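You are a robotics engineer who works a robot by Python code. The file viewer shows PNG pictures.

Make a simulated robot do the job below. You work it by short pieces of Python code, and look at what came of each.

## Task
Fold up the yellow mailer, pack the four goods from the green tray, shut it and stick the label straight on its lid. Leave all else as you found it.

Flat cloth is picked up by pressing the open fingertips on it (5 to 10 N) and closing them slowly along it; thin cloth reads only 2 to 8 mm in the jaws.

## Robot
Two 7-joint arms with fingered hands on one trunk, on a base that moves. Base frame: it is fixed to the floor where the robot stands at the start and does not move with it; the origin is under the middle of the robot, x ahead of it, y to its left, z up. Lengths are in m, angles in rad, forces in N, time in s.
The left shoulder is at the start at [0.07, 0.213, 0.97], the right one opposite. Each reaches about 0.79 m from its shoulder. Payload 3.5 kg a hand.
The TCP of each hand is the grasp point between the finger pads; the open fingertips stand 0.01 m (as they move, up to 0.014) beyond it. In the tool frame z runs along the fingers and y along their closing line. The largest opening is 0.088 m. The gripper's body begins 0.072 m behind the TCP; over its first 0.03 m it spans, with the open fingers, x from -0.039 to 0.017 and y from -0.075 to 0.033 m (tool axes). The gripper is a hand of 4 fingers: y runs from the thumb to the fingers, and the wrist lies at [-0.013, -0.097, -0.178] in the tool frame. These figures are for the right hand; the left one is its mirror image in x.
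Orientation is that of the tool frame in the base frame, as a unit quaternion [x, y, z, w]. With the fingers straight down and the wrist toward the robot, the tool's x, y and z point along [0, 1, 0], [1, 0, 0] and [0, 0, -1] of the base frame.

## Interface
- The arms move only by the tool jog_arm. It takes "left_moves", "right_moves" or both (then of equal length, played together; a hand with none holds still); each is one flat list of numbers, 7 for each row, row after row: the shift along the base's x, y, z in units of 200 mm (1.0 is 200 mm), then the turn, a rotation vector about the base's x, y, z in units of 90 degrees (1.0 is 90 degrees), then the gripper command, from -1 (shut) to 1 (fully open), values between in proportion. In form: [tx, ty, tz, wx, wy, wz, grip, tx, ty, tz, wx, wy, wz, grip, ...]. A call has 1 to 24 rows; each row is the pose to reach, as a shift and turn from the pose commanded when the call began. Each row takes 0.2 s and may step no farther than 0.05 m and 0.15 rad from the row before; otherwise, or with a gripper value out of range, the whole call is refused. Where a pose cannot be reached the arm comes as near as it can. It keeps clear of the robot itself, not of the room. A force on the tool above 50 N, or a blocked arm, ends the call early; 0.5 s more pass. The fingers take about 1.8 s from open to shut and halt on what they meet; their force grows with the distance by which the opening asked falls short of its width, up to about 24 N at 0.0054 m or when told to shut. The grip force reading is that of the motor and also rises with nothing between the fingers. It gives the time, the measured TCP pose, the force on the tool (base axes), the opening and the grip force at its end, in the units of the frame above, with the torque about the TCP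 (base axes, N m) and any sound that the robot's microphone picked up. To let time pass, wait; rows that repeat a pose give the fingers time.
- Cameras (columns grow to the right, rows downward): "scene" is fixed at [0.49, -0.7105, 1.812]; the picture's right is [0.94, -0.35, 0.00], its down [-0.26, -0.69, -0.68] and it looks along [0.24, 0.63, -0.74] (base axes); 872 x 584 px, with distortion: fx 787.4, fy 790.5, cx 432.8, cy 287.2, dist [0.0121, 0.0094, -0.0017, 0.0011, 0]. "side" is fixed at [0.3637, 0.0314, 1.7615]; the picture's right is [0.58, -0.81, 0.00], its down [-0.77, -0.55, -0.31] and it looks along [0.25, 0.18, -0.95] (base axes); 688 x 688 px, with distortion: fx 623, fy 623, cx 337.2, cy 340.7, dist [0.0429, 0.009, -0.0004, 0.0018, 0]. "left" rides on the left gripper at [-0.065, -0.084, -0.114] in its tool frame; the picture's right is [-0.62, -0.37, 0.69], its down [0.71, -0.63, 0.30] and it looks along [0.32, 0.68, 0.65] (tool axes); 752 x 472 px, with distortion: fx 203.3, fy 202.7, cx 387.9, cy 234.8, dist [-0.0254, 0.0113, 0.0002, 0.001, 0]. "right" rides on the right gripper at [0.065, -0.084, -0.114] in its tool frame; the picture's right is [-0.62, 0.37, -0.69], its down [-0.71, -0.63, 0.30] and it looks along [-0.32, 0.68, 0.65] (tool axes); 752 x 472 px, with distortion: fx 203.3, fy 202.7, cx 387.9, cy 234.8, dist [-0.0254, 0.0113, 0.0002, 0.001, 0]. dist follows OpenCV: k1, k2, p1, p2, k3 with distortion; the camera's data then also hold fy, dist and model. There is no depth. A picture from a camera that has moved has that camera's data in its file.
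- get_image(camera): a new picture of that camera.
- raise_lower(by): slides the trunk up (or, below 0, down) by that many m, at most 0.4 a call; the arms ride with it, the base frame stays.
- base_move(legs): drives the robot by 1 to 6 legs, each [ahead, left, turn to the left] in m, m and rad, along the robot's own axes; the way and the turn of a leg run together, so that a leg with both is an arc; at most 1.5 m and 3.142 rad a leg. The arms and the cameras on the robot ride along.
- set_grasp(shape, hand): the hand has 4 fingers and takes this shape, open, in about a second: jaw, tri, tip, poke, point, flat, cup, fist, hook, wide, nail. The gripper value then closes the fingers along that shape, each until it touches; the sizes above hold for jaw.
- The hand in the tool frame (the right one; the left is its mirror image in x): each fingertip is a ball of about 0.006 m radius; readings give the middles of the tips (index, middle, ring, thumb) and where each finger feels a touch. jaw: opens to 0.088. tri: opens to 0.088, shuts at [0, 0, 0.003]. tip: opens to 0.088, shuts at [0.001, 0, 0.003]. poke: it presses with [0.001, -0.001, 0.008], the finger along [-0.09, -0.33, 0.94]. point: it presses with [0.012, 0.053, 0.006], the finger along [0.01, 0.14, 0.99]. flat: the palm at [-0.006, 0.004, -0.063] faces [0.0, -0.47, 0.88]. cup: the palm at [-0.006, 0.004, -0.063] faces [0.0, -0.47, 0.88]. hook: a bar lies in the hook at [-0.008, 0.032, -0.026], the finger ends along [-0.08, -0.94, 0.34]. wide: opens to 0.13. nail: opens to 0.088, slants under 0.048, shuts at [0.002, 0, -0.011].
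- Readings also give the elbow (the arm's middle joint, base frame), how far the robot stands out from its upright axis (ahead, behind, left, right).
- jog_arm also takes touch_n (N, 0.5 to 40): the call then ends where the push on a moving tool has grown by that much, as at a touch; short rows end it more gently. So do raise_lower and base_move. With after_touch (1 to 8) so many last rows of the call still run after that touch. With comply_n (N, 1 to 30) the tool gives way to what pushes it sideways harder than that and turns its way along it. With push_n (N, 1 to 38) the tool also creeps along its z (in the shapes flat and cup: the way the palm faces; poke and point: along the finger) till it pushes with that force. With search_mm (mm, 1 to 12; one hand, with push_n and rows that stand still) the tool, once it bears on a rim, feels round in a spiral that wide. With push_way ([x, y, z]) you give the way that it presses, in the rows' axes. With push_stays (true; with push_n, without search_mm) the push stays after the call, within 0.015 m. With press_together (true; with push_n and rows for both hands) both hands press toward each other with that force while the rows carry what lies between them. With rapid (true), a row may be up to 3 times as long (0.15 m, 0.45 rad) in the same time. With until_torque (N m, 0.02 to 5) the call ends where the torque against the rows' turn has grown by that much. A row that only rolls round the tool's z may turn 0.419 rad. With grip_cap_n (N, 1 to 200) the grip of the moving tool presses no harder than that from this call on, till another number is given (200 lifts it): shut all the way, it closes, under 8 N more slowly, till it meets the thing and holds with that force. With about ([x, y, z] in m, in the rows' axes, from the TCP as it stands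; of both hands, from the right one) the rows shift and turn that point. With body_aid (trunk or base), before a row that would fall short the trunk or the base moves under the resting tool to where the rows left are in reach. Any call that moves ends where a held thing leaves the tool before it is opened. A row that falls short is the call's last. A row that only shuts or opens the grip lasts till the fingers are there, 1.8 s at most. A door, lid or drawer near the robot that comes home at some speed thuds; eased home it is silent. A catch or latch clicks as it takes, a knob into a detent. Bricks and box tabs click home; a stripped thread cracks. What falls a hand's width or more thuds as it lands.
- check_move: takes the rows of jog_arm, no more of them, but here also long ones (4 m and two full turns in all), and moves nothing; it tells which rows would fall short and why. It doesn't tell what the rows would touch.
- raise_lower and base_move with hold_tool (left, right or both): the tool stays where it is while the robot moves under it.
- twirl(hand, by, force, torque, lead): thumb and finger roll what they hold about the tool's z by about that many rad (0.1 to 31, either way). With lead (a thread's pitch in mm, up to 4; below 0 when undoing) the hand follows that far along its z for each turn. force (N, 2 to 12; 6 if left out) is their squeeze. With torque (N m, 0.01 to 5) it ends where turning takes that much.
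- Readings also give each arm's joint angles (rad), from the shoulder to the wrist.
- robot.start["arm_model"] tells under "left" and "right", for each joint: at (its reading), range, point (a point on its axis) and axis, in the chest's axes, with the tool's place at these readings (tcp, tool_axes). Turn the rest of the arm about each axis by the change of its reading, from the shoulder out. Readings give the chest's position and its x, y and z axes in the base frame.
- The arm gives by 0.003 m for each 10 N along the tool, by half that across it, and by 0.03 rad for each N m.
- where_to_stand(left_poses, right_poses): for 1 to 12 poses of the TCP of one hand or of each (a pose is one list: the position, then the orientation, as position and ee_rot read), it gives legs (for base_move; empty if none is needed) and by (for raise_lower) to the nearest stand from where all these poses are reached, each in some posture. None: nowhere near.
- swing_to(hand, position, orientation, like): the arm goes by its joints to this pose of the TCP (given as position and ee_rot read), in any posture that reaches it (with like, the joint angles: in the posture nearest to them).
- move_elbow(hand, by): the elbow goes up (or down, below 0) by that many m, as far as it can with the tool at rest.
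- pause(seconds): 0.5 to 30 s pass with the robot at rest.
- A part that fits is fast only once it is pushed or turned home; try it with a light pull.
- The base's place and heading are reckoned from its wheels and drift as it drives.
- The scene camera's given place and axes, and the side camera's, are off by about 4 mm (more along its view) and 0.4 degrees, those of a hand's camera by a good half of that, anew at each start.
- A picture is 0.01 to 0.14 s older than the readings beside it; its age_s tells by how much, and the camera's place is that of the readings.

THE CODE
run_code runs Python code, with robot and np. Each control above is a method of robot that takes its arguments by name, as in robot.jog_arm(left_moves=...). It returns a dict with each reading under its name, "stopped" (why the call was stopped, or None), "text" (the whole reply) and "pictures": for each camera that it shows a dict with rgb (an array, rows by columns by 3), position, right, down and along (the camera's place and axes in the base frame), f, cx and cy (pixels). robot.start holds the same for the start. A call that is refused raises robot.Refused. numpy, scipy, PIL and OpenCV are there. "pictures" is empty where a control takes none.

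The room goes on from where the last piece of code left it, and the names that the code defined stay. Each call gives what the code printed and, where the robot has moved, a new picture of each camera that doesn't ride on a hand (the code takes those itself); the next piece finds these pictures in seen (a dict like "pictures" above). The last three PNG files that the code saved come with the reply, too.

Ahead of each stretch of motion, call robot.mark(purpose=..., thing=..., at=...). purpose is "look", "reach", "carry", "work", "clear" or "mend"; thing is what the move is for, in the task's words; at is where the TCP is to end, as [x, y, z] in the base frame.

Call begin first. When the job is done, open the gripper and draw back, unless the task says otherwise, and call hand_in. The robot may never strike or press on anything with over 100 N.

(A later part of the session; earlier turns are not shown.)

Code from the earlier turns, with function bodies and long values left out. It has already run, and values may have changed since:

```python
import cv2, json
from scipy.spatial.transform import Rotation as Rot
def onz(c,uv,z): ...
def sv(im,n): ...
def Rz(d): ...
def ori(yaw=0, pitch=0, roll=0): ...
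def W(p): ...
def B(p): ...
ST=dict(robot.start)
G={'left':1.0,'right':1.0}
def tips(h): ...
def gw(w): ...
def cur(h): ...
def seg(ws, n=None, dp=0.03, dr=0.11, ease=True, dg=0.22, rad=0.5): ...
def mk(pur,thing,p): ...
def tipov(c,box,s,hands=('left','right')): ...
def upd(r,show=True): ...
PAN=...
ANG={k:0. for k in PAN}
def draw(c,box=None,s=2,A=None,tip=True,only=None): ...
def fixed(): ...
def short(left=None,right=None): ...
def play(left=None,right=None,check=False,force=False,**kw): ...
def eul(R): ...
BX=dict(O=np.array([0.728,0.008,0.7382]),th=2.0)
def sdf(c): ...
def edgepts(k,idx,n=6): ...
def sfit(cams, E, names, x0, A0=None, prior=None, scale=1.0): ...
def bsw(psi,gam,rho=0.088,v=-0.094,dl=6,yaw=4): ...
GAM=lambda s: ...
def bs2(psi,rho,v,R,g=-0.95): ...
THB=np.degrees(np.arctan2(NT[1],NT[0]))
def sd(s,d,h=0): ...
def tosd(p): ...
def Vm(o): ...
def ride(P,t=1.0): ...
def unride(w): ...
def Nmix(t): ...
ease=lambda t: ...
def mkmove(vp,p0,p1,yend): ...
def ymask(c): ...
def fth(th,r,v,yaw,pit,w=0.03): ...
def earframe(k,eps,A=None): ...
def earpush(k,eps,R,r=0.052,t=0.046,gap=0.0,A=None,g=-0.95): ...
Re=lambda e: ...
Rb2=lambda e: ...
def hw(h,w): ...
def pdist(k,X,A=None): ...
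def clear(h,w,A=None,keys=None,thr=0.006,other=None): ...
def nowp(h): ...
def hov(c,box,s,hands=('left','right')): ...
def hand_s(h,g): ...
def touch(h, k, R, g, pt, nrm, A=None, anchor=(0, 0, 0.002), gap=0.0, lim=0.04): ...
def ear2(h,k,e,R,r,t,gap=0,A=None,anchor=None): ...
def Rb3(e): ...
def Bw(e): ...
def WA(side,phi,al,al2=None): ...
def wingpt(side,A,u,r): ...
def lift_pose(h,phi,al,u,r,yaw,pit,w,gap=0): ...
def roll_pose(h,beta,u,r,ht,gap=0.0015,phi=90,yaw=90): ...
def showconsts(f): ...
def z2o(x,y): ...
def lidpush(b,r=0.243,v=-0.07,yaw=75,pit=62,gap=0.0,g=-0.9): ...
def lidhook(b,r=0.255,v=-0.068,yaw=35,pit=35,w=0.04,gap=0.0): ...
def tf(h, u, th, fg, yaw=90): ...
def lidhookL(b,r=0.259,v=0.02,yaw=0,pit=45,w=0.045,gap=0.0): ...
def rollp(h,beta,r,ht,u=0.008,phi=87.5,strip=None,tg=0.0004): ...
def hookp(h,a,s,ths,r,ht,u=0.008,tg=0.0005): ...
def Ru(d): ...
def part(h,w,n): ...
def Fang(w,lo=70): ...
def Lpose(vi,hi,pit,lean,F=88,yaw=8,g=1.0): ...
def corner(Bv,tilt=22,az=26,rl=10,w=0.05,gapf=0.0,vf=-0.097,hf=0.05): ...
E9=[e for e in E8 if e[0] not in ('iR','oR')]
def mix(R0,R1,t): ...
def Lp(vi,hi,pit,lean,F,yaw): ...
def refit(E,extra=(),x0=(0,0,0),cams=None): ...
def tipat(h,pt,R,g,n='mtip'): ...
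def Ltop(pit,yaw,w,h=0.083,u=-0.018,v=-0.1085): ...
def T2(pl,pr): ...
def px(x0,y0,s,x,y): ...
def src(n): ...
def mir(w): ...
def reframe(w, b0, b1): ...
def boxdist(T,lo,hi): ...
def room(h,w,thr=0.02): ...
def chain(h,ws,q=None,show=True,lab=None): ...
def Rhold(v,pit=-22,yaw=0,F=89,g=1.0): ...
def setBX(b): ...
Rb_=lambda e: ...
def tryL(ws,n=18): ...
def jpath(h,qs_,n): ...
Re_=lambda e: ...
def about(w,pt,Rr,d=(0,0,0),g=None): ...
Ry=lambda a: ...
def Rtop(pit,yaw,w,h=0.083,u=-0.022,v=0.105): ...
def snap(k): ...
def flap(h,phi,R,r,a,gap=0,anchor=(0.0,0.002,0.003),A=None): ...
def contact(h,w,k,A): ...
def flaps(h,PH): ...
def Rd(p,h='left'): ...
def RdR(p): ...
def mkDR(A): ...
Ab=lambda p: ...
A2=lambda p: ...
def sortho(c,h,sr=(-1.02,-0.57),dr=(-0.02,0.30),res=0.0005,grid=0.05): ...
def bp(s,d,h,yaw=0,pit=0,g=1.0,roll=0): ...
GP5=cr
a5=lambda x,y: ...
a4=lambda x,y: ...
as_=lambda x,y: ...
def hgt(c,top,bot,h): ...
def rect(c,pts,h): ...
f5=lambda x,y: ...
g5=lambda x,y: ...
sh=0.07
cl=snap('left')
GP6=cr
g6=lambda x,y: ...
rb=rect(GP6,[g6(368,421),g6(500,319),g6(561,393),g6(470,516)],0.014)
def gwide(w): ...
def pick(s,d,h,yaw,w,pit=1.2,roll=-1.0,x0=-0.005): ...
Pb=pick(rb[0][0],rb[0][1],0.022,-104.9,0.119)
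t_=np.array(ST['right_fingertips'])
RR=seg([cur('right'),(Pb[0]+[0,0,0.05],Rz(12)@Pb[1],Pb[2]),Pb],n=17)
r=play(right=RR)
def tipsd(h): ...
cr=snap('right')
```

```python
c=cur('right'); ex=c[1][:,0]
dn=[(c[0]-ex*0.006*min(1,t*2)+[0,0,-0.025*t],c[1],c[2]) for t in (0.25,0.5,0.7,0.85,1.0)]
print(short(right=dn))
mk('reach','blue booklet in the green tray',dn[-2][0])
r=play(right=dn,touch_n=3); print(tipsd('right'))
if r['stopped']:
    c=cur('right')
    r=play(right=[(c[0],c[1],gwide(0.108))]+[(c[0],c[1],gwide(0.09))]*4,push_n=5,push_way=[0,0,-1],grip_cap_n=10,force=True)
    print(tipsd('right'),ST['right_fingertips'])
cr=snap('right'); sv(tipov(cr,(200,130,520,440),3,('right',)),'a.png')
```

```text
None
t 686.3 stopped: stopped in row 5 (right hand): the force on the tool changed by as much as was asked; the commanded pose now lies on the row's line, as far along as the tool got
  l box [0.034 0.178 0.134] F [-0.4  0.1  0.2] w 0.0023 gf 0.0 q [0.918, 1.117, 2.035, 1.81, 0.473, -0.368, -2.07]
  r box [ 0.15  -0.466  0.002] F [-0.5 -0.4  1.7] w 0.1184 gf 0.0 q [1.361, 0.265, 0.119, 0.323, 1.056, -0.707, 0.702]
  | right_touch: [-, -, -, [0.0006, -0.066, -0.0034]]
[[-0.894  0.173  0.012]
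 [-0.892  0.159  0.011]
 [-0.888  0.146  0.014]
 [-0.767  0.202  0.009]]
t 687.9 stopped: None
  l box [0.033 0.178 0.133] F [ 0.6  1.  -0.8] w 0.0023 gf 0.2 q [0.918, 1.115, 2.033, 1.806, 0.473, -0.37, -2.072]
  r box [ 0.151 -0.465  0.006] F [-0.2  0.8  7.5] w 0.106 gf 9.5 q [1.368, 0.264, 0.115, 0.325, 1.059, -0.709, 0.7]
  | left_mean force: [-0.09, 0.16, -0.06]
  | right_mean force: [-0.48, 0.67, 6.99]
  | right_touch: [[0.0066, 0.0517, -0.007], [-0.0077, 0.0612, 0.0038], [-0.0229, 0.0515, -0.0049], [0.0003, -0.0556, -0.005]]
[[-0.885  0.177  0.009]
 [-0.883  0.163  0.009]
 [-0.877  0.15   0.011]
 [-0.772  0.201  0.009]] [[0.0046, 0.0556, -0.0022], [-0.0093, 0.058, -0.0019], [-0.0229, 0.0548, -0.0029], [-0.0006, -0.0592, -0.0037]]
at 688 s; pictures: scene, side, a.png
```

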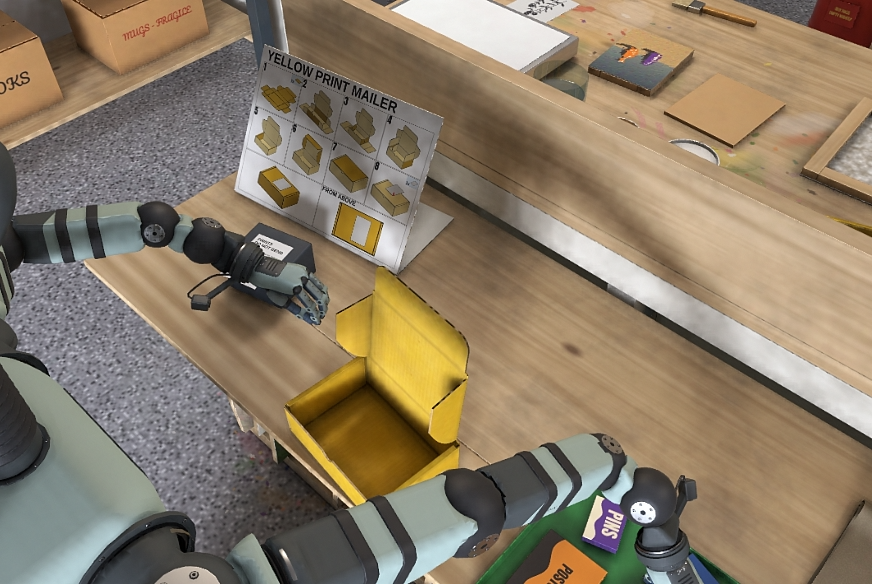

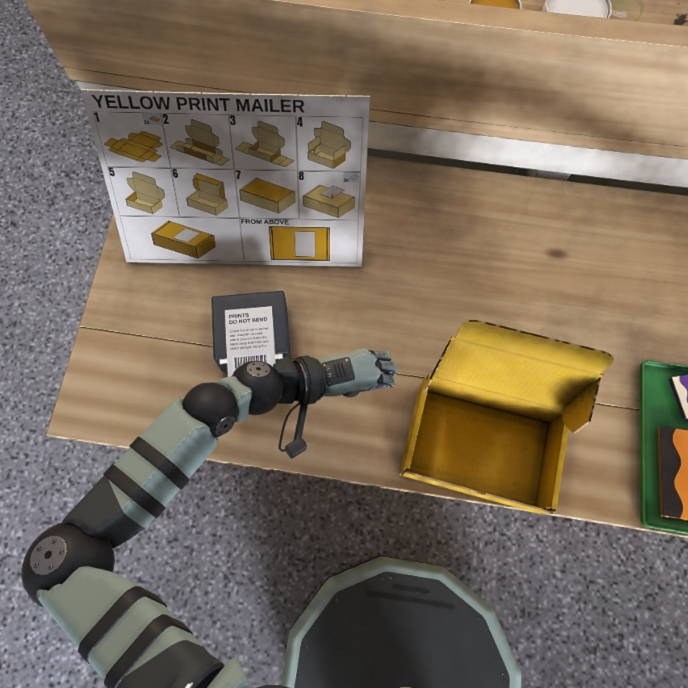

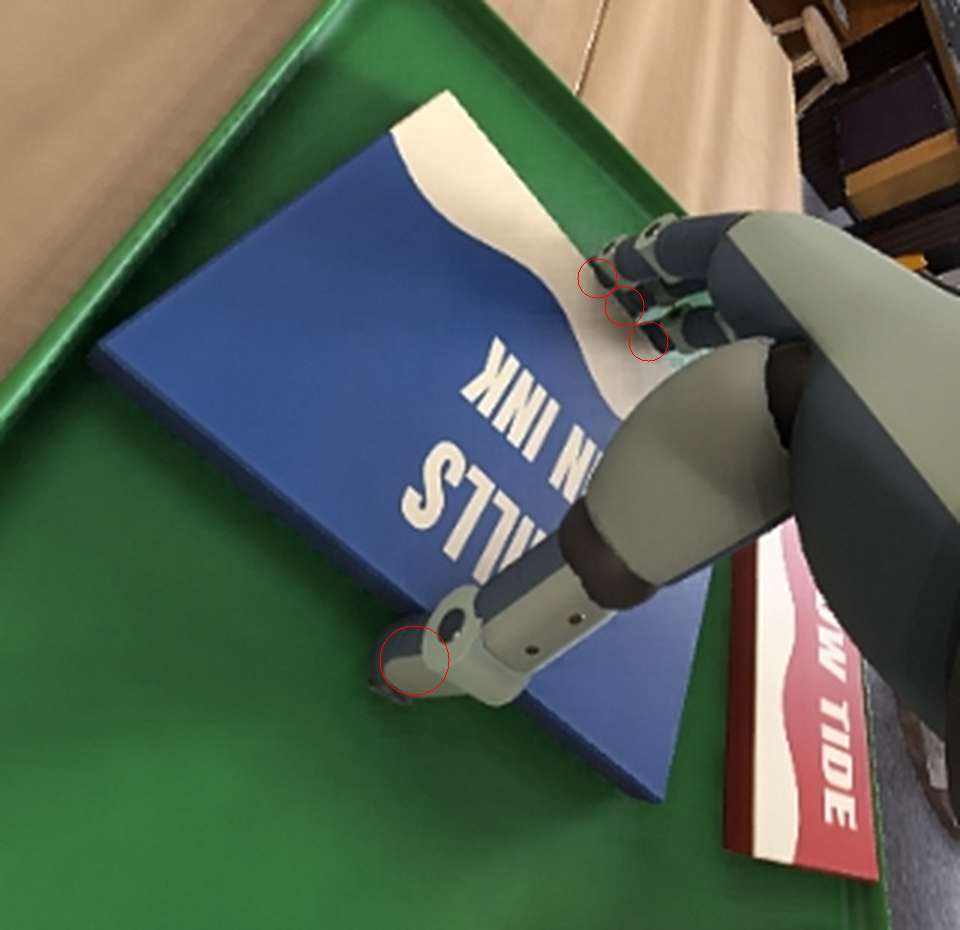

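```python
c=cur('right'); G['right']=gwide(0.09); cmd=(c[0]+[0,0,-0.004],c[1],G['right'])
mk('carry','blue booklet',np.array([0.0,-0.012,0.01]))
r=play(right=[(c[0]+[-0.001*i,0,z],c[1],G['right']) for i,z in enumerate((0.002,0.010,0.020,0.028))],start={'right':cmd},force=True)
print(ST['right_fingertips'])
cr=snap('right'); sv(tipov(cr,(200,130,520,440),3,('right',)),'a.png')
```

```text
t 689.3 stopped: None
  l box [0.035 0.178 0.133] F [0.2 0.7 0.2] w 0.0023 gf 0.0 q [0.916, 1.117, 2.033, 1.808, 0.471, -0.368, -2.073]
  r box [ 0.148 -0.464  0.035] F [ 1.2 -0.5 -0.9] w 0.1034 gf 10.5 q [1.508, 0.328, 0.337, 0.482, 1.203, -0.475, 0.578]
  | right_touch: [[0.0059, 0.0515, -0.0052], [-0.0086, 0.0505, -0.0023], [-0.023, 0.0513, -0.005], [0.0, -0.0541, -0.0096]]
[[0.0054, 0.0564, -0.0009], [-0.0086, 0.0557, -0.0019], [-0.0229, 0.0548, -0.0029], [0.0, -0.0586, -0.0027]]
at 689 s; pictures: scene, side, a.png
```

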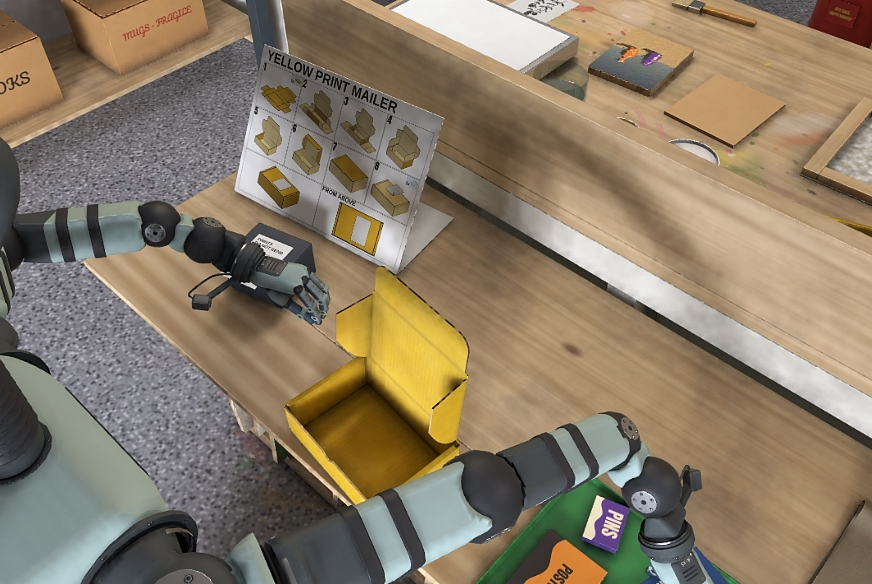

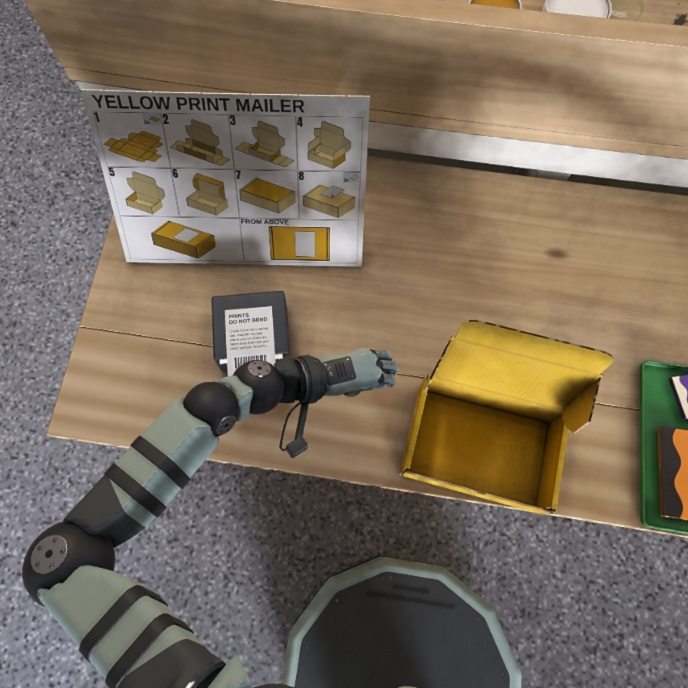

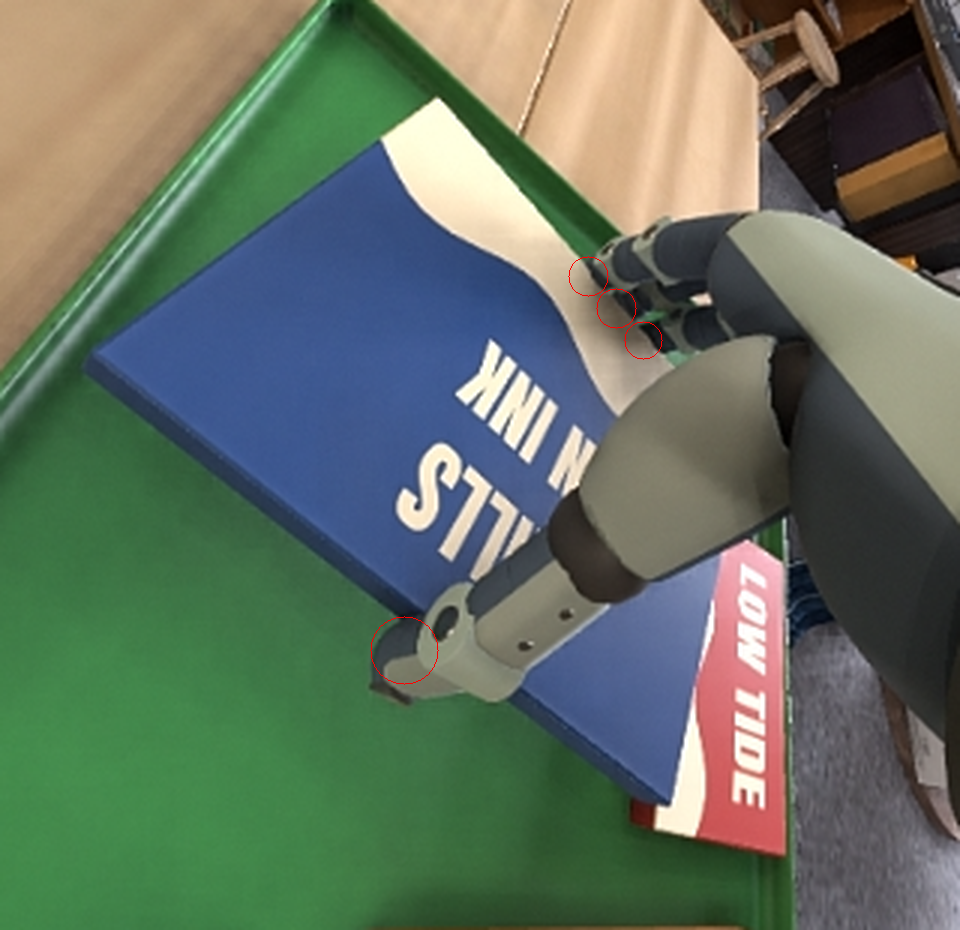

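```python
cs=fixed()
ET2=[e for e in E9 if e[0]=='tuck']+edgepts('F',[6,1],5)
x=sfit([cs['scene'],cs['side']],ET2+edgepts('oL',[0],3)+edgepts('base',[3],4),['x','y','yaw','lid'],[0,0,0,2.6],prior={'x':(0,2),'y':(0,2),'yaw':(0,1)})[0]
def itempts(w,L,Wd,x0=0,y0=0,z=(0.003,-0.007)):
    return np.array([w[0]+w[1]@np.array([x0+a*L/2,y0+b*Wd/2,zz]) for a in np.linspace(-1,1,9) for b in np.linspace(-1,1,7) for zz in z if abs(a)==1 or abs(b)==1])
def iclear(w,L,Wd,x0=0,thr=0.012):
    X=itempts(w,L,Wd,x0); return ['%s %.0f'%(k,d*1000) for k in PAN if k[0]!='e' for d in [pdist(k,X).min()] if d<thr]
def carry(c,place,n=20,hov=0.088):
    g=c[2]; up_=(c[0]+[-0.02,0.01,0.03],mix(c[1],place[1],0.06),g)
    ws=[c,up_,(np.array([-0.03,-0.24,0.108]),mix(c[1],place[1],0.62),g),(np.array([-0.052,-0.10,0.108]),mix(c[1],place[1],0.92),g),(np.array([-0.04,place[0][1]-0.002,0.104]),place[1],g),(np.r_[place[0][:2],hov],place[1],g)]
    return seg(ws,n=n)
PLb=(np.array([0.002,-0.010,0.005]),ori(0,1.2,-1.0),G['right'])
RR=carry(cur('right'),PLb,22)
for w in RR: print(w[0].round(3),iclear(w,0.15,0.104,0.001),clear('right',(w[0],w[1],gw(0.104)),thr=0.012,other=nowp('left')))
print(short(right=RR),max(Rot.from_matrix(a[1]@b[1].T).magnitude() for a,b in zip(RR,RR[1:])),max(np.linalg.norm(a[0]-b[0]) for a,b in zip(RR,RR[1:])))
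print(clear('right',(PLb[0]+[0,0,0.005],PLb[1],gw(0.112)),thr=0.012))
```

```text
{'x': -7.0, 'y': 0.4, 'yaw': -0.1, 'lid': 0.4} inl 0.58
[ 0.14  -0.46   0.047] [] []
[ 0.13  -0.454  0.059] [] []
[ 0.119 -0.442  0.068] [] []
[ 0.105 -0.423  0.071] [] []
[ 0.09  -0.403  0.075] [] []
[ 0.074 -0.381  0.08 ] [] []
[ 0.056 -0.357  0.085] [] []
[ 0.038 -0.332  0.09 ] [] []
[ 0.019 -0.306  0.095] [] []
[-0.001 -0.279  0.1  ] [] []
[-0.021 -0.252  0.106] [] []
[-0.033 -0.222  0.108] [] []
[-0.038 -0.189  0.108] [] []
[-0.043 -0.156  0.108] ['dR 8'] []
[-0.048 -0.125  0.108] [] []
[-0.051 -0.096  0.108] [] []
[-0.048 -0.068  0.107] [] []
[-0.044 -0.043  0.105] [] []
[-0.04  -0.021  0.104] [] []
[-0.028 -0.012  0.099] [] []
[-0.012 -0.011  0.093] [] []
[ 0.002 -0.01   0.088] [] []
None 0.1230901115237129 0.033961438698680804
['base:ttip -2', 'bench:ttip -0']
at 689 s; pictures: scene, side
```

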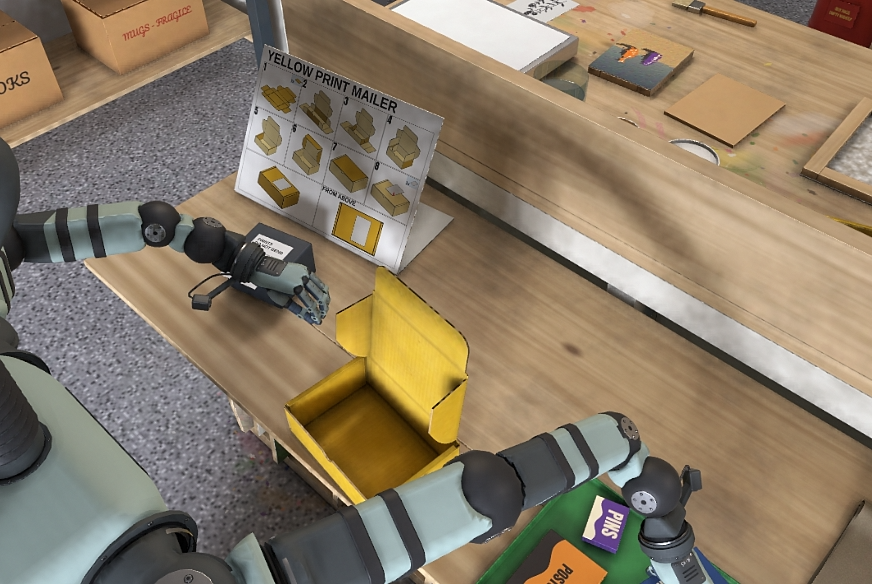

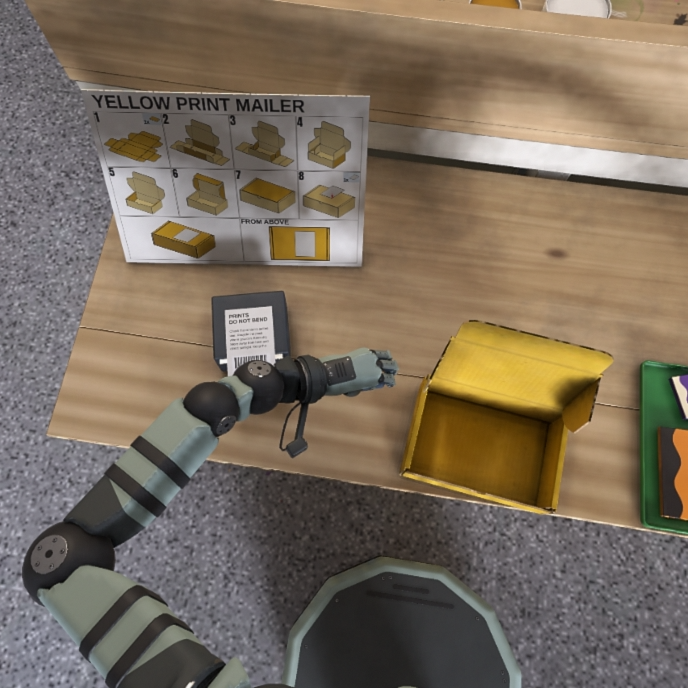

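```python
for n in ['play','seg','carry','pick','cur','mk','fixed','snap','sfit','itempts','iclear','gwide','flap','Rd','RdR','clear','touch','run','short']:
    try:
        src(n)
    except Exception as e:
        print(n,'ERR',e)
    print('-----')
```

```text
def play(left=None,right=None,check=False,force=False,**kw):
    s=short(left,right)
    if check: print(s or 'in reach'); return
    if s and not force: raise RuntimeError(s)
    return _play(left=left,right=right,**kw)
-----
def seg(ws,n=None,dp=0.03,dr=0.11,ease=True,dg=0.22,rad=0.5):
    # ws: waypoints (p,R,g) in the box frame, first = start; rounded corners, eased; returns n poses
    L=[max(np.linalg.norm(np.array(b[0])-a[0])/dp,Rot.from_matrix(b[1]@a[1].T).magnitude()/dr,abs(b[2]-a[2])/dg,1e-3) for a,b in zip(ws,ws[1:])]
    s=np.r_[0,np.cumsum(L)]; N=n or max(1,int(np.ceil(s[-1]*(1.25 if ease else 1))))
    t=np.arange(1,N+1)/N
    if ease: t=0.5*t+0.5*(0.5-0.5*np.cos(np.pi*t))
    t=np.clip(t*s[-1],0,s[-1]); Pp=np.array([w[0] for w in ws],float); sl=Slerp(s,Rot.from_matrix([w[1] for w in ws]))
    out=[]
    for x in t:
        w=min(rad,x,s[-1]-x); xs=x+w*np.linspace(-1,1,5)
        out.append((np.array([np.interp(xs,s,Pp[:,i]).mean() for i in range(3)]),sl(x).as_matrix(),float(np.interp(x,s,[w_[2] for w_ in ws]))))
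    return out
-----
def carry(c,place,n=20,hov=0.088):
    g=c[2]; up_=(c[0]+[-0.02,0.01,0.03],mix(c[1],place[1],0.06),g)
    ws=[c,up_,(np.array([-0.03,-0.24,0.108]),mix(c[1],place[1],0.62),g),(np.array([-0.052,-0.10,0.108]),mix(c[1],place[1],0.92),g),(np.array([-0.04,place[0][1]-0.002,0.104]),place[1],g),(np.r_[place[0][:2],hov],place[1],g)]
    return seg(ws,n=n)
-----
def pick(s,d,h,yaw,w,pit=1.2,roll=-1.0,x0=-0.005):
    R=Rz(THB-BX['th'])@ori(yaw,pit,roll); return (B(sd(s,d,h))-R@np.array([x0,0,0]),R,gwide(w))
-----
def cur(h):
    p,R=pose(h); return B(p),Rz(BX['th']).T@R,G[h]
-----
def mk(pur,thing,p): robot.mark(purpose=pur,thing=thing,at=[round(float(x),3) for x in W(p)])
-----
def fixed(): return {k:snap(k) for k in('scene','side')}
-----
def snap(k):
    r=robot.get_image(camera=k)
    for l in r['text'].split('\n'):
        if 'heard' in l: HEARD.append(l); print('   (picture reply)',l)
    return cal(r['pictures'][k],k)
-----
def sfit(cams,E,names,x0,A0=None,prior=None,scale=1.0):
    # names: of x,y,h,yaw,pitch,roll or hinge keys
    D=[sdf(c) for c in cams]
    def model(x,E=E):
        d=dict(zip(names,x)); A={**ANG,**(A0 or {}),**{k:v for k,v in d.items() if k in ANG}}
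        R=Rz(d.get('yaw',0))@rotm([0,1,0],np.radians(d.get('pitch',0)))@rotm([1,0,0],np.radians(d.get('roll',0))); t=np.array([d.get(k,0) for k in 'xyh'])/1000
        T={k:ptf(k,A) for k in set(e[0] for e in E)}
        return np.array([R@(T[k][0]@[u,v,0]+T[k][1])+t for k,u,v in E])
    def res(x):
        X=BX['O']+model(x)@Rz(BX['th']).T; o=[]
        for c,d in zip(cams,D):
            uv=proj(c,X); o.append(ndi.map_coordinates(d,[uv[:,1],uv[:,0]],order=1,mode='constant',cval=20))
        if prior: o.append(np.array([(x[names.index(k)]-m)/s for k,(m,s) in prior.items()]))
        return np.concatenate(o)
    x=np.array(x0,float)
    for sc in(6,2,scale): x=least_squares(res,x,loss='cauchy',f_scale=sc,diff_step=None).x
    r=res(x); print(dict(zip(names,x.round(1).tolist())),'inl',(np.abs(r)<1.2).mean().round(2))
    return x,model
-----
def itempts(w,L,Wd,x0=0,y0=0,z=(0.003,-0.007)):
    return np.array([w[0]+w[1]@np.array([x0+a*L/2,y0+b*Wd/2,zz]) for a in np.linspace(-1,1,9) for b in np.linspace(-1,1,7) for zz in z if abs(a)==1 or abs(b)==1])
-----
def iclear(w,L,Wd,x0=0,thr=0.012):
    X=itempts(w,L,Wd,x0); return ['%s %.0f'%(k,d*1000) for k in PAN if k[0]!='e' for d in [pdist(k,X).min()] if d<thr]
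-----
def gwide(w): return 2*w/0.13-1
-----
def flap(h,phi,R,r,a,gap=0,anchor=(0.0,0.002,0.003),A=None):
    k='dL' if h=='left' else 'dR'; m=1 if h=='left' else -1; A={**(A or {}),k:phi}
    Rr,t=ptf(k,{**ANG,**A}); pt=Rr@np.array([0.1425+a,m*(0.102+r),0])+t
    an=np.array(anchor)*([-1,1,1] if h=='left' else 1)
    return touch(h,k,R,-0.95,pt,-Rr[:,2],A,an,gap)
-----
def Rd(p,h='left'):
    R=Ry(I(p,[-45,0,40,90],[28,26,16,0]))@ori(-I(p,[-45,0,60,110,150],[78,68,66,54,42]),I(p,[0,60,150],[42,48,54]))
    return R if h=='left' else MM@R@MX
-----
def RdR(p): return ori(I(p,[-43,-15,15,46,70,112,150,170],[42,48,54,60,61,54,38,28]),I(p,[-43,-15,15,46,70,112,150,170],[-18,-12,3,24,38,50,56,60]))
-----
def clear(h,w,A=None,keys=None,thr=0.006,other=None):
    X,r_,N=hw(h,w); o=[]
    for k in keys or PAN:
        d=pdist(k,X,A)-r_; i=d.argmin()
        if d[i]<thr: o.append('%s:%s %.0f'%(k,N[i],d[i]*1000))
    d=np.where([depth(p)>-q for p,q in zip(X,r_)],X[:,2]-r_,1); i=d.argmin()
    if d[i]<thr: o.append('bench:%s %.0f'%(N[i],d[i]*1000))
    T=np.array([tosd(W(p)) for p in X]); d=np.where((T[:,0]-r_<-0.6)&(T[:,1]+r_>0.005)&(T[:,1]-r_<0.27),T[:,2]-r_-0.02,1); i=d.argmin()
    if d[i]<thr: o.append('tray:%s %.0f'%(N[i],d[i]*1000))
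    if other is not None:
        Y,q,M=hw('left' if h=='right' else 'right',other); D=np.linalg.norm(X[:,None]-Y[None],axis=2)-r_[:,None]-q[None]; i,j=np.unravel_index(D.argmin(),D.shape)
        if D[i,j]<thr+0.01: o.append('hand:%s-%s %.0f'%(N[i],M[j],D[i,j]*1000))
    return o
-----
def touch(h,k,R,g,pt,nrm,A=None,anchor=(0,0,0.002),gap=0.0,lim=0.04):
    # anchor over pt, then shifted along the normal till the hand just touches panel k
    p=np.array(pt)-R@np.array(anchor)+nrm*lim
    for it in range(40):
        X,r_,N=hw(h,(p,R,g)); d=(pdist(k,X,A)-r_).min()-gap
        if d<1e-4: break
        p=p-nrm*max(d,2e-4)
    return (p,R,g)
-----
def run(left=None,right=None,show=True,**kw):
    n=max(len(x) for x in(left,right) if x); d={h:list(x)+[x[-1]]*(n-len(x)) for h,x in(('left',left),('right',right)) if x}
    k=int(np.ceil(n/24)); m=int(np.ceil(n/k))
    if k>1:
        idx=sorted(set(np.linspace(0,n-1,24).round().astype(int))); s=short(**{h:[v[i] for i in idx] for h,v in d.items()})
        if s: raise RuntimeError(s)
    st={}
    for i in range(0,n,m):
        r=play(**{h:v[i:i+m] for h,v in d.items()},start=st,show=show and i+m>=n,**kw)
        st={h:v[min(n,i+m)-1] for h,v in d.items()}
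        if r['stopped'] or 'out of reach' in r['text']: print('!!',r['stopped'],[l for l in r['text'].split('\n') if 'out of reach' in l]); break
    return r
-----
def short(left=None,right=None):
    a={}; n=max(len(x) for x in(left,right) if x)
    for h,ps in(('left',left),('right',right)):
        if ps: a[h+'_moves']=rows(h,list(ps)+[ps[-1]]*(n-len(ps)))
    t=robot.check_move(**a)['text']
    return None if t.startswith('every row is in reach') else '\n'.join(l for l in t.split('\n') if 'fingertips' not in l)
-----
at 689 s; pictures: none, as the robot has not moved
```

```python
for n in ['_play','rows','sv','up','draw','tipov','sortho','bortho','ptf','pp','hw','ori','edgepts','shiftbox','room']:
    try: src(n)
    except Exception as e: print(n,'ERR',e)
    print('-----')
F_=fixed(); cr=snap('right'); cl=snap('left')
from PIL import Image
Image.fromarray(F_['scene']['rgb']).save('a.png'); Image.fromarray(F_['side']['rgb']).save('b.png'); Image.fromarray(np.vstack([cr['rgb'],cl['rgb']])).save('c.png')
print(cur('right'),cur('left'),ANG,BX)
```

```text
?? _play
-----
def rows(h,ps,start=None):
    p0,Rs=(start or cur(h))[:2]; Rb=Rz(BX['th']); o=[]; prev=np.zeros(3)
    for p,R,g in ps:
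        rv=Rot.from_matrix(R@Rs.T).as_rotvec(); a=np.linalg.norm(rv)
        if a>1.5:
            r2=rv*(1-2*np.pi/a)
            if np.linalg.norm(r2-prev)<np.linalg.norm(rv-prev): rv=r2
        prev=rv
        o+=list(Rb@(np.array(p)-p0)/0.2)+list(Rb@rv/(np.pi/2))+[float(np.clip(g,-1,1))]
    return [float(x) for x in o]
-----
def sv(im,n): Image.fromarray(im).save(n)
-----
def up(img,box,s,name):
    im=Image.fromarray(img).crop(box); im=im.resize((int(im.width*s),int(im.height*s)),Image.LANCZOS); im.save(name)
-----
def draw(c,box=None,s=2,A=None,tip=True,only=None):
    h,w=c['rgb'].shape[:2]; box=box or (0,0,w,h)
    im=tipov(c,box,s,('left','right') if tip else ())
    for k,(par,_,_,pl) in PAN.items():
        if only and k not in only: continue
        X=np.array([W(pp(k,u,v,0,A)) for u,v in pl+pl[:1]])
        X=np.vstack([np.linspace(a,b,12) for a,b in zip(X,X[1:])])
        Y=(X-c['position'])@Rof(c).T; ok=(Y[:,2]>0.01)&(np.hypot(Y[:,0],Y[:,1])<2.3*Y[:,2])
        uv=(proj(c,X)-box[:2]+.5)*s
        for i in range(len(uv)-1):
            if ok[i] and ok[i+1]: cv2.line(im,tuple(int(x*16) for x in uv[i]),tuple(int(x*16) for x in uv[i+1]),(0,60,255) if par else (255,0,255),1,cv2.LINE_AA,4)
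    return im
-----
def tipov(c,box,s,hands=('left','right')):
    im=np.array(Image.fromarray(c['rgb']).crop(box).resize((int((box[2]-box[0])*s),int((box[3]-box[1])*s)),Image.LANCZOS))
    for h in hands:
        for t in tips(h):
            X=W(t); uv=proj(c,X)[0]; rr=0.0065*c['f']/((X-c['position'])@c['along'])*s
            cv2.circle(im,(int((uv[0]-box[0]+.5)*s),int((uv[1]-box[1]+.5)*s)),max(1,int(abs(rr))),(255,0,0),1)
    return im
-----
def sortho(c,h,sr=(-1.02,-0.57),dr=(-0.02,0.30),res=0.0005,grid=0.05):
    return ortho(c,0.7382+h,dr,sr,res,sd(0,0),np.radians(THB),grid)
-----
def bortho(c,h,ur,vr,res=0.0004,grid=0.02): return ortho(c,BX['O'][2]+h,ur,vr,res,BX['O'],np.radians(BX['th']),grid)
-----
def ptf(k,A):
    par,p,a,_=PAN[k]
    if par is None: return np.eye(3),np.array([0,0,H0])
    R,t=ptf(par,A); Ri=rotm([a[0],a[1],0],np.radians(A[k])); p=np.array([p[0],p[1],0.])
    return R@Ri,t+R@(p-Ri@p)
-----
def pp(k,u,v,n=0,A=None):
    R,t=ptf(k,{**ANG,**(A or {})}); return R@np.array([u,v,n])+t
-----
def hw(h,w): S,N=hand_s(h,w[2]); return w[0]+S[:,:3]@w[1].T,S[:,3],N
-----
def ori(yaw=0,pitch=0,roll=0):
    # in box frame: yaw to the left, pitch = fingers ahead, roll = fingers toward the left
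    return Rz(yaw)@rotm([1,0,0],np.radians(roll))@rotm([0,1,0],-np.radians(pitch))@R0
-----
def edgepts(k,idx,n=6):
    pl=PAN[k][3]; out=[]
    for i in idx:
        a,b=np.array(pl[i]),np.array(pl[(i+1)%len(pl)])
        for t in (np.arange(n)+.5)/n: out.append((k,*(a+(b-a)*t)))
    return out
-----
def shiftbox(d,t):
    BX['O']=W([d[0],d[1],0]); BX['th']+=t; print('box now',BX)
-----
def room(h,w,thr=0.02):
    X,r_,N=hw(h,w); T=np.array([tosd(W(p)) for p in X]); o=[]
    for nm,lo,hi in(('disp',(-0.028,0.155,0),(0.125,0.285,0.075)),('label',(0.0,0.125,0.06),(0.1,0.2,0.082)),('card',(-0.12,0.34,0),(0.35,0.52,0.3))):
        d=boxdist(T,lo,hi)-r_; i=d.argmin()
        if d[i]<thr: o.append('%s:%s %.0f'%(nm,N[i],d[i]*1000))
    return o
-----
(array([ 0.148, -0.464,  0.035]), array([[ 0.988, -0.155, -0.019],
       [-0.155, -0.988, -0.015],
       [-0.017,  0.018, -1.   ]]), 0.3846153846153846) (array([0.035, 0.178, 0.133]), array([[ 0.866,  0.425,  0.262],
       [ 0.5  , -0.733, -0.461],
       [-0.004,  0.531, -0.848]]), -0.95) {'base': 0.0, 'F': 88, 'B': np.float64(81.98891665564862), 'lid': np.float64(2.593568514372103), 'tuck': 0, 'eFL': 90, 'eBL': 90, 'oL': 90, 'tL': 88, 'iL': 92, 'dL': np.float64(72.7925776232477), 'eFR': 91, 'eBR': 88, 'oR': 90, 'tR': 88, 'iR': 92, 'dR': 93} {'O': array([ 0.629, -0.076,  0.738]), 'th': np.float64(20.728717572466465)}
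at 689 s; pictures: a.png, b.png, c.png
```

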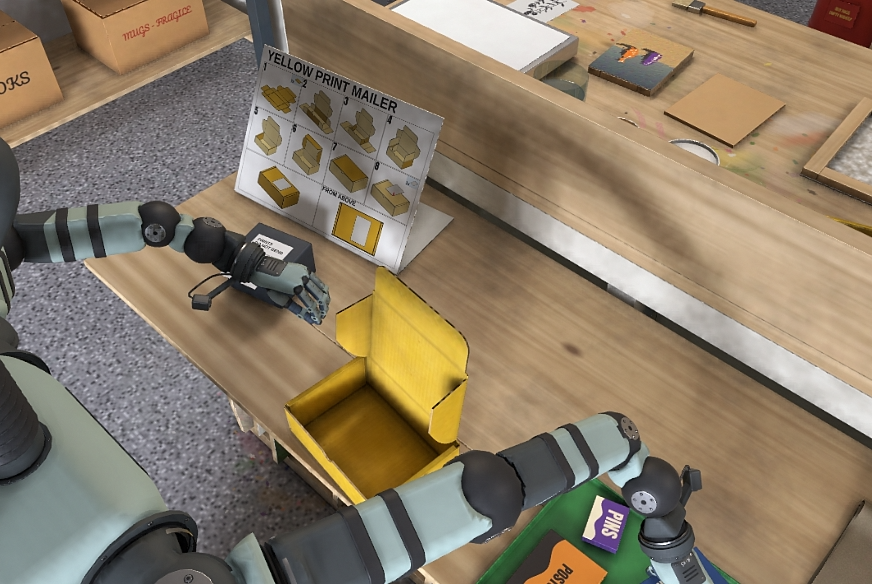

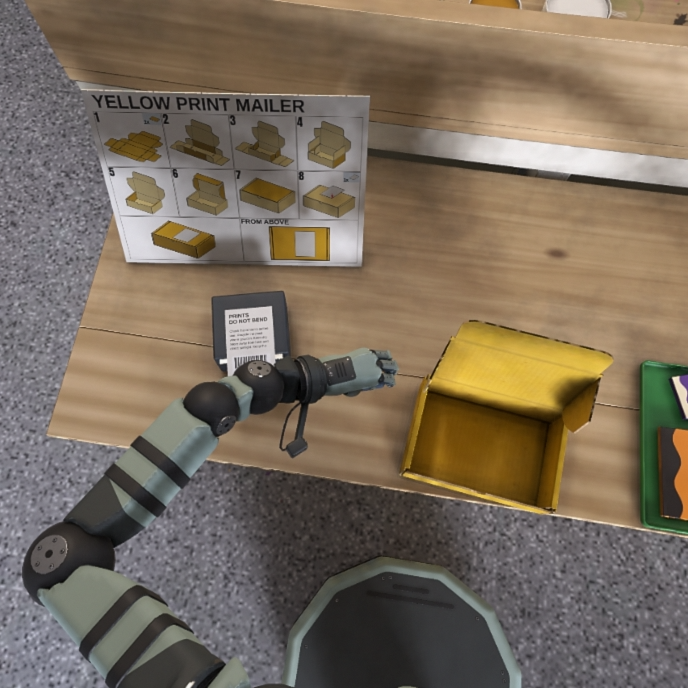

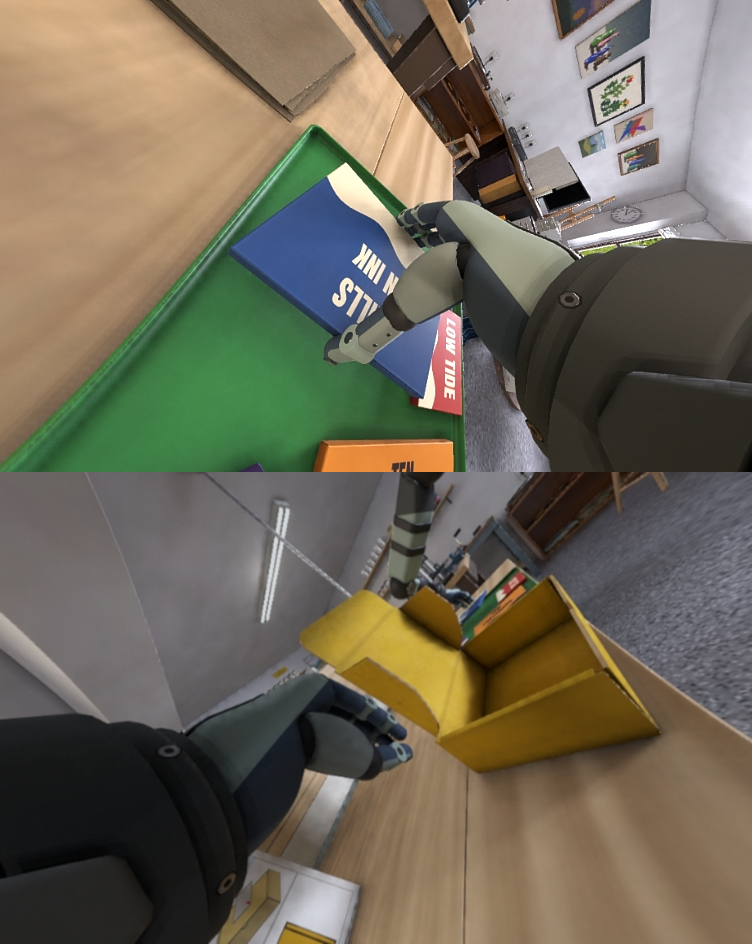

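```python
sv(draw(F_['scene'],(260,240,500,520),3.5),'a.png'); sv(draw(F_['side'],(380,300,640,530),3.5),'b.png'); sv(draw(cl,(280,80,700,330),2.5),'c.png')
print(PLb)
for i,w in enumerate(RR): print(i,w[0].round(3),np.round(eul(w[1]),0),iclear(w,0.150,0.103,0.001,0.02),clear('right',(w[0],w[1],gw(0.103) if gw(0.103)<=1 else 1),thr=0.02))
```

```text
(array([ 0.002, -0.01 ,  0.005]), array([[ 0.   ,  1.   ,  0.021],
       [ 1.   ,  0.   , -0.017],
       [-0.017,  0.021, -1.   ]]), 0.3846153846153846)
0 [ 0.14  -0.46   0.047] [-97.   1.  -1.] [] ['tray:ttip 17']
1 [ 0.13  -0.454  0.059] [-94.   1.  -1.] [] []
2 [ 0.119 -0.442  0.068] [-90.   1.  -1.] [] []
3 [ 0.105 -0.423  0.071] [-85.   1.  -1.] [] []
4 [ 0.09  -0.403  0.075] [-80.   1.  -1.] [] []
5 [ 0.074 -0.381  0.08 ] [-74.   1.  -1.] [] []
6 [ 0.056 -0.357  0.085] [-68.   1.  -1.] [] []
7 [ 0.038 -0.332  0.09 ] [-61.   1.  -1.] [] []
8 [ 0.019 -0.306  0.095] [-55.   1.  -1.] [] []
9 [-0.001 -0.279  0.1  ] [-48.   1.  -1.] [] []
10 [-0.021 -0.252  0.106] [-41.   1.  -1.] [] []
11 [-0.033 -0.222  0.108] [-34.   1.  -1.] [] []
12 [-0.038 -0.189  0.108] [-27.   1.  -1.] [] []
13 [-0.043 -0.156  0.108] [-20.   1.  -1.] ['dR 8'] []
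14 [-0.048 -0.125  0.108] [-13.   1.  -1.] [] []
15 [-0.051 -0.096  0.108] [-8.  1. -1.] [] []
16 [-0.048 -0.068  0.107] [-5.  1. -1.] [] []
17 [-0.044 -0.043  0.105] [-3.  1. -1.] [] []
18 [-0.04  -0.021  0.104] [-1.  1. -1.] [] []
19 [-0.028 -0.012  0.099] [-0.  1. -1.] [] ['F:ttip 20']
20 [-0.012 -0.011  0.093] [-0.  1. -1.] ['dR 16'] ['F:ttip 18']
21 [ 0.002 -0.01   0.088] [-0.  1. -1.] ['dR 15'] []
at 689 s; pictures: a.png, b.png, c.png
```

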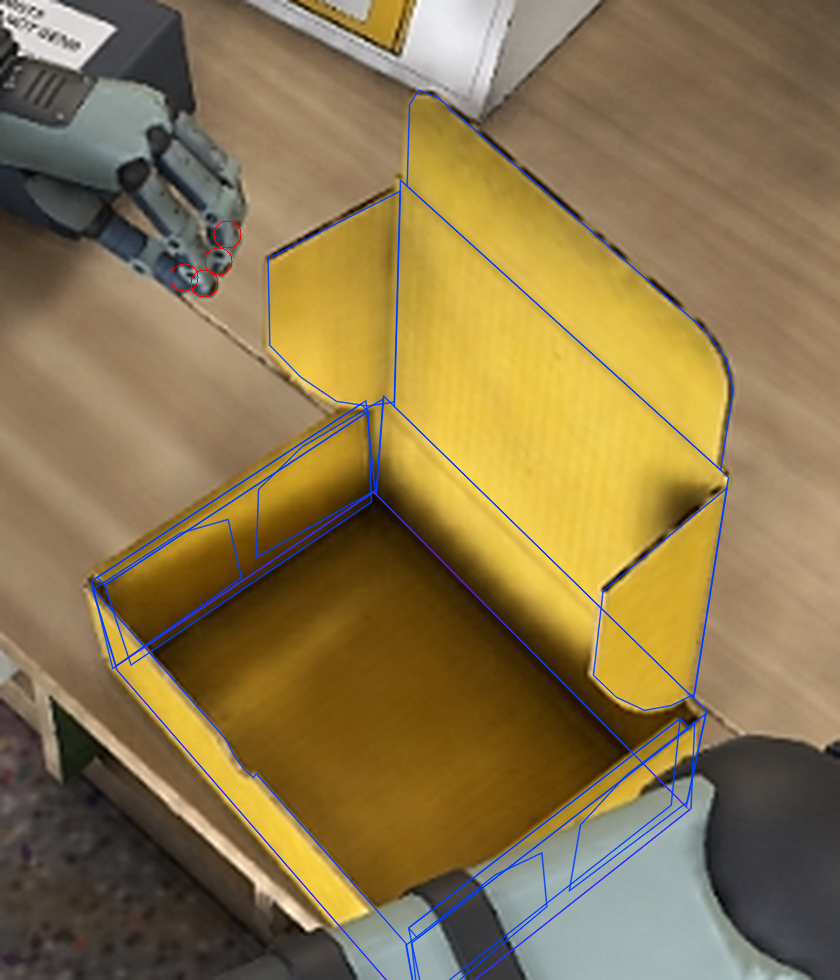

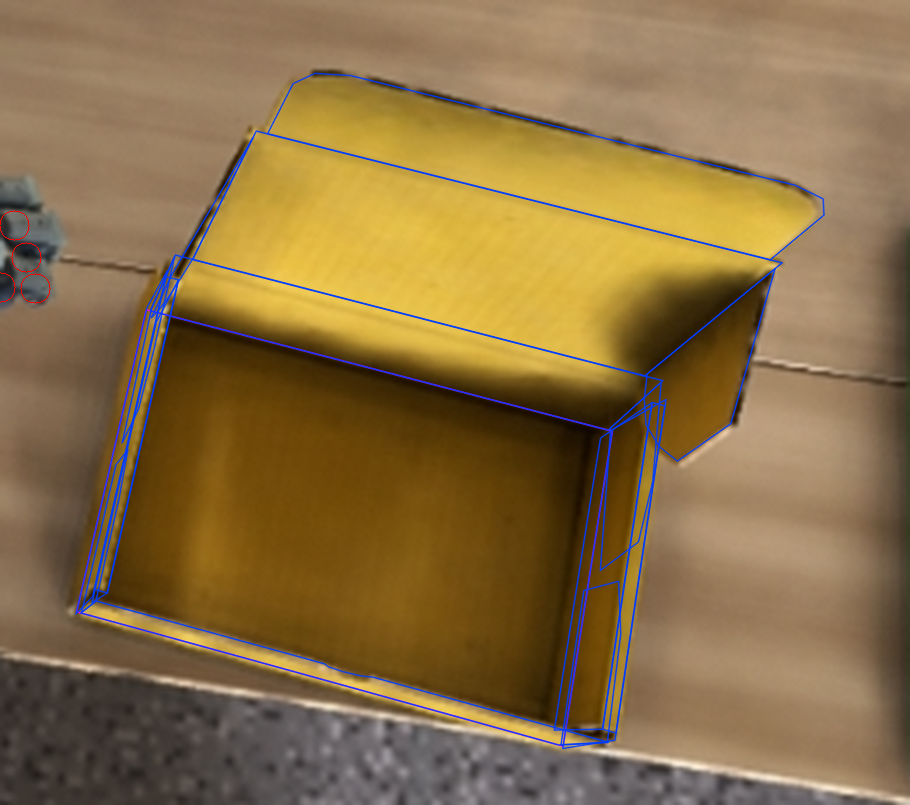

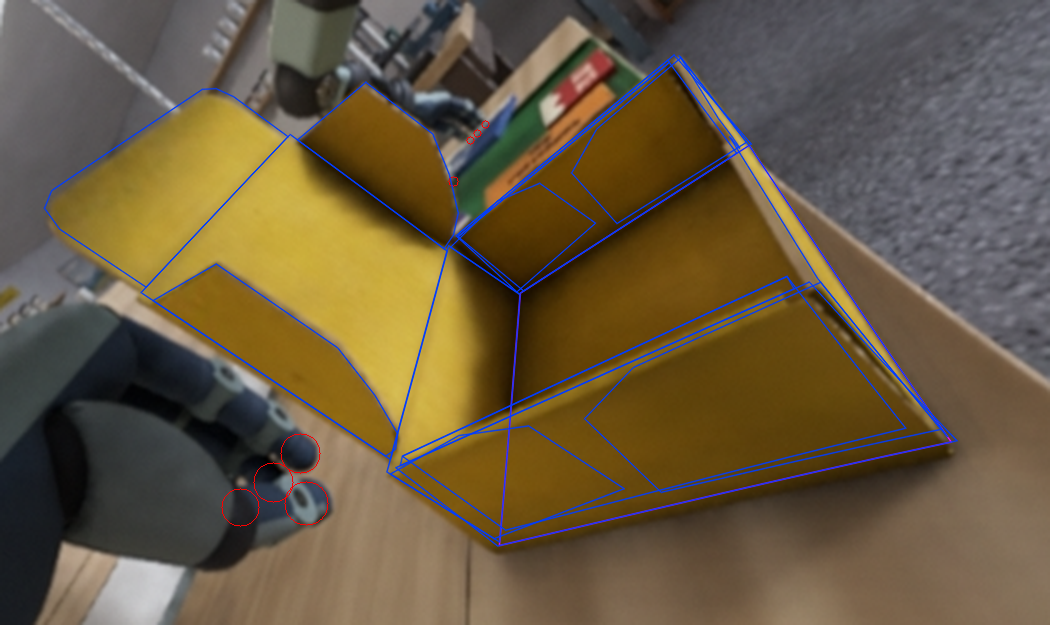

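```python
def carry(c,place,n=20,hov=0.088,bul=-0.012):
    g=c[2]; up_=(c[0]+[-0.02,0.01,0.03],mix(c[1],place[1],0.06),g)
    ws=[c,up_,(np.array([-0.03+bul,-0.24,0.108]),mix(c[1],place[1],0.62),g),(np.array([-0.052+bul*0.7,-0.10,0.108]),mix(c[1],place[1],0.92),g),(np.array([-0.04,place[0][1]-0.002,0.104]),place[1],g),(np.r_[place[0][:2],hov],place[1],g)]
    return seg(ws,n=n)
RR=carry(cur('right'),PLb,22)
print([(i,iclear(w,0.150,0.103,0.001,0.02)) for i,w in enumerate(RR) if iclear(w,0.150,0.103,0.001,0.02)])
print(short(right=RR))
mk('carry','blue booklet (one of the four goods)',PLb[0])
r=play(right=RR)
cr=snap('right'); cl=snap('left')
sv(draw(cr,s=1.6),'a.png'); sv(draw(cl,(280,80,700,330),2.5),'c.png')
```

```text
[(13, ['dR 17']), (20, ['dR 16']), (21, ['dR 15'])]
None
t 694.4 stopped: None
  l box [0.033 0.178 0.134] F [ 0.1 -0.   0.2] w 0.0023 gf 0.0 q [0.922, 1.117, 2.035, 1.81, 0.475, -0.367, -2.068]
  r box [ 0.001 -0.01   0.088] F [-0.7  0.2 -1.1] w 0.1024 gf 9.8 q [2.086, -0.112, 0.827, 2.063, 1.052, 0.422, 0.632]
  | right_touch: [[0.0049, 0.0508, -0.005], [-0.0089, 0.0513, 0.0], [-0.0236, 0.0507, -0.0043], [0.0, -0.0539, -0.0076]]
at 694 s; pictures: scene, side, a.png, c.png
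```

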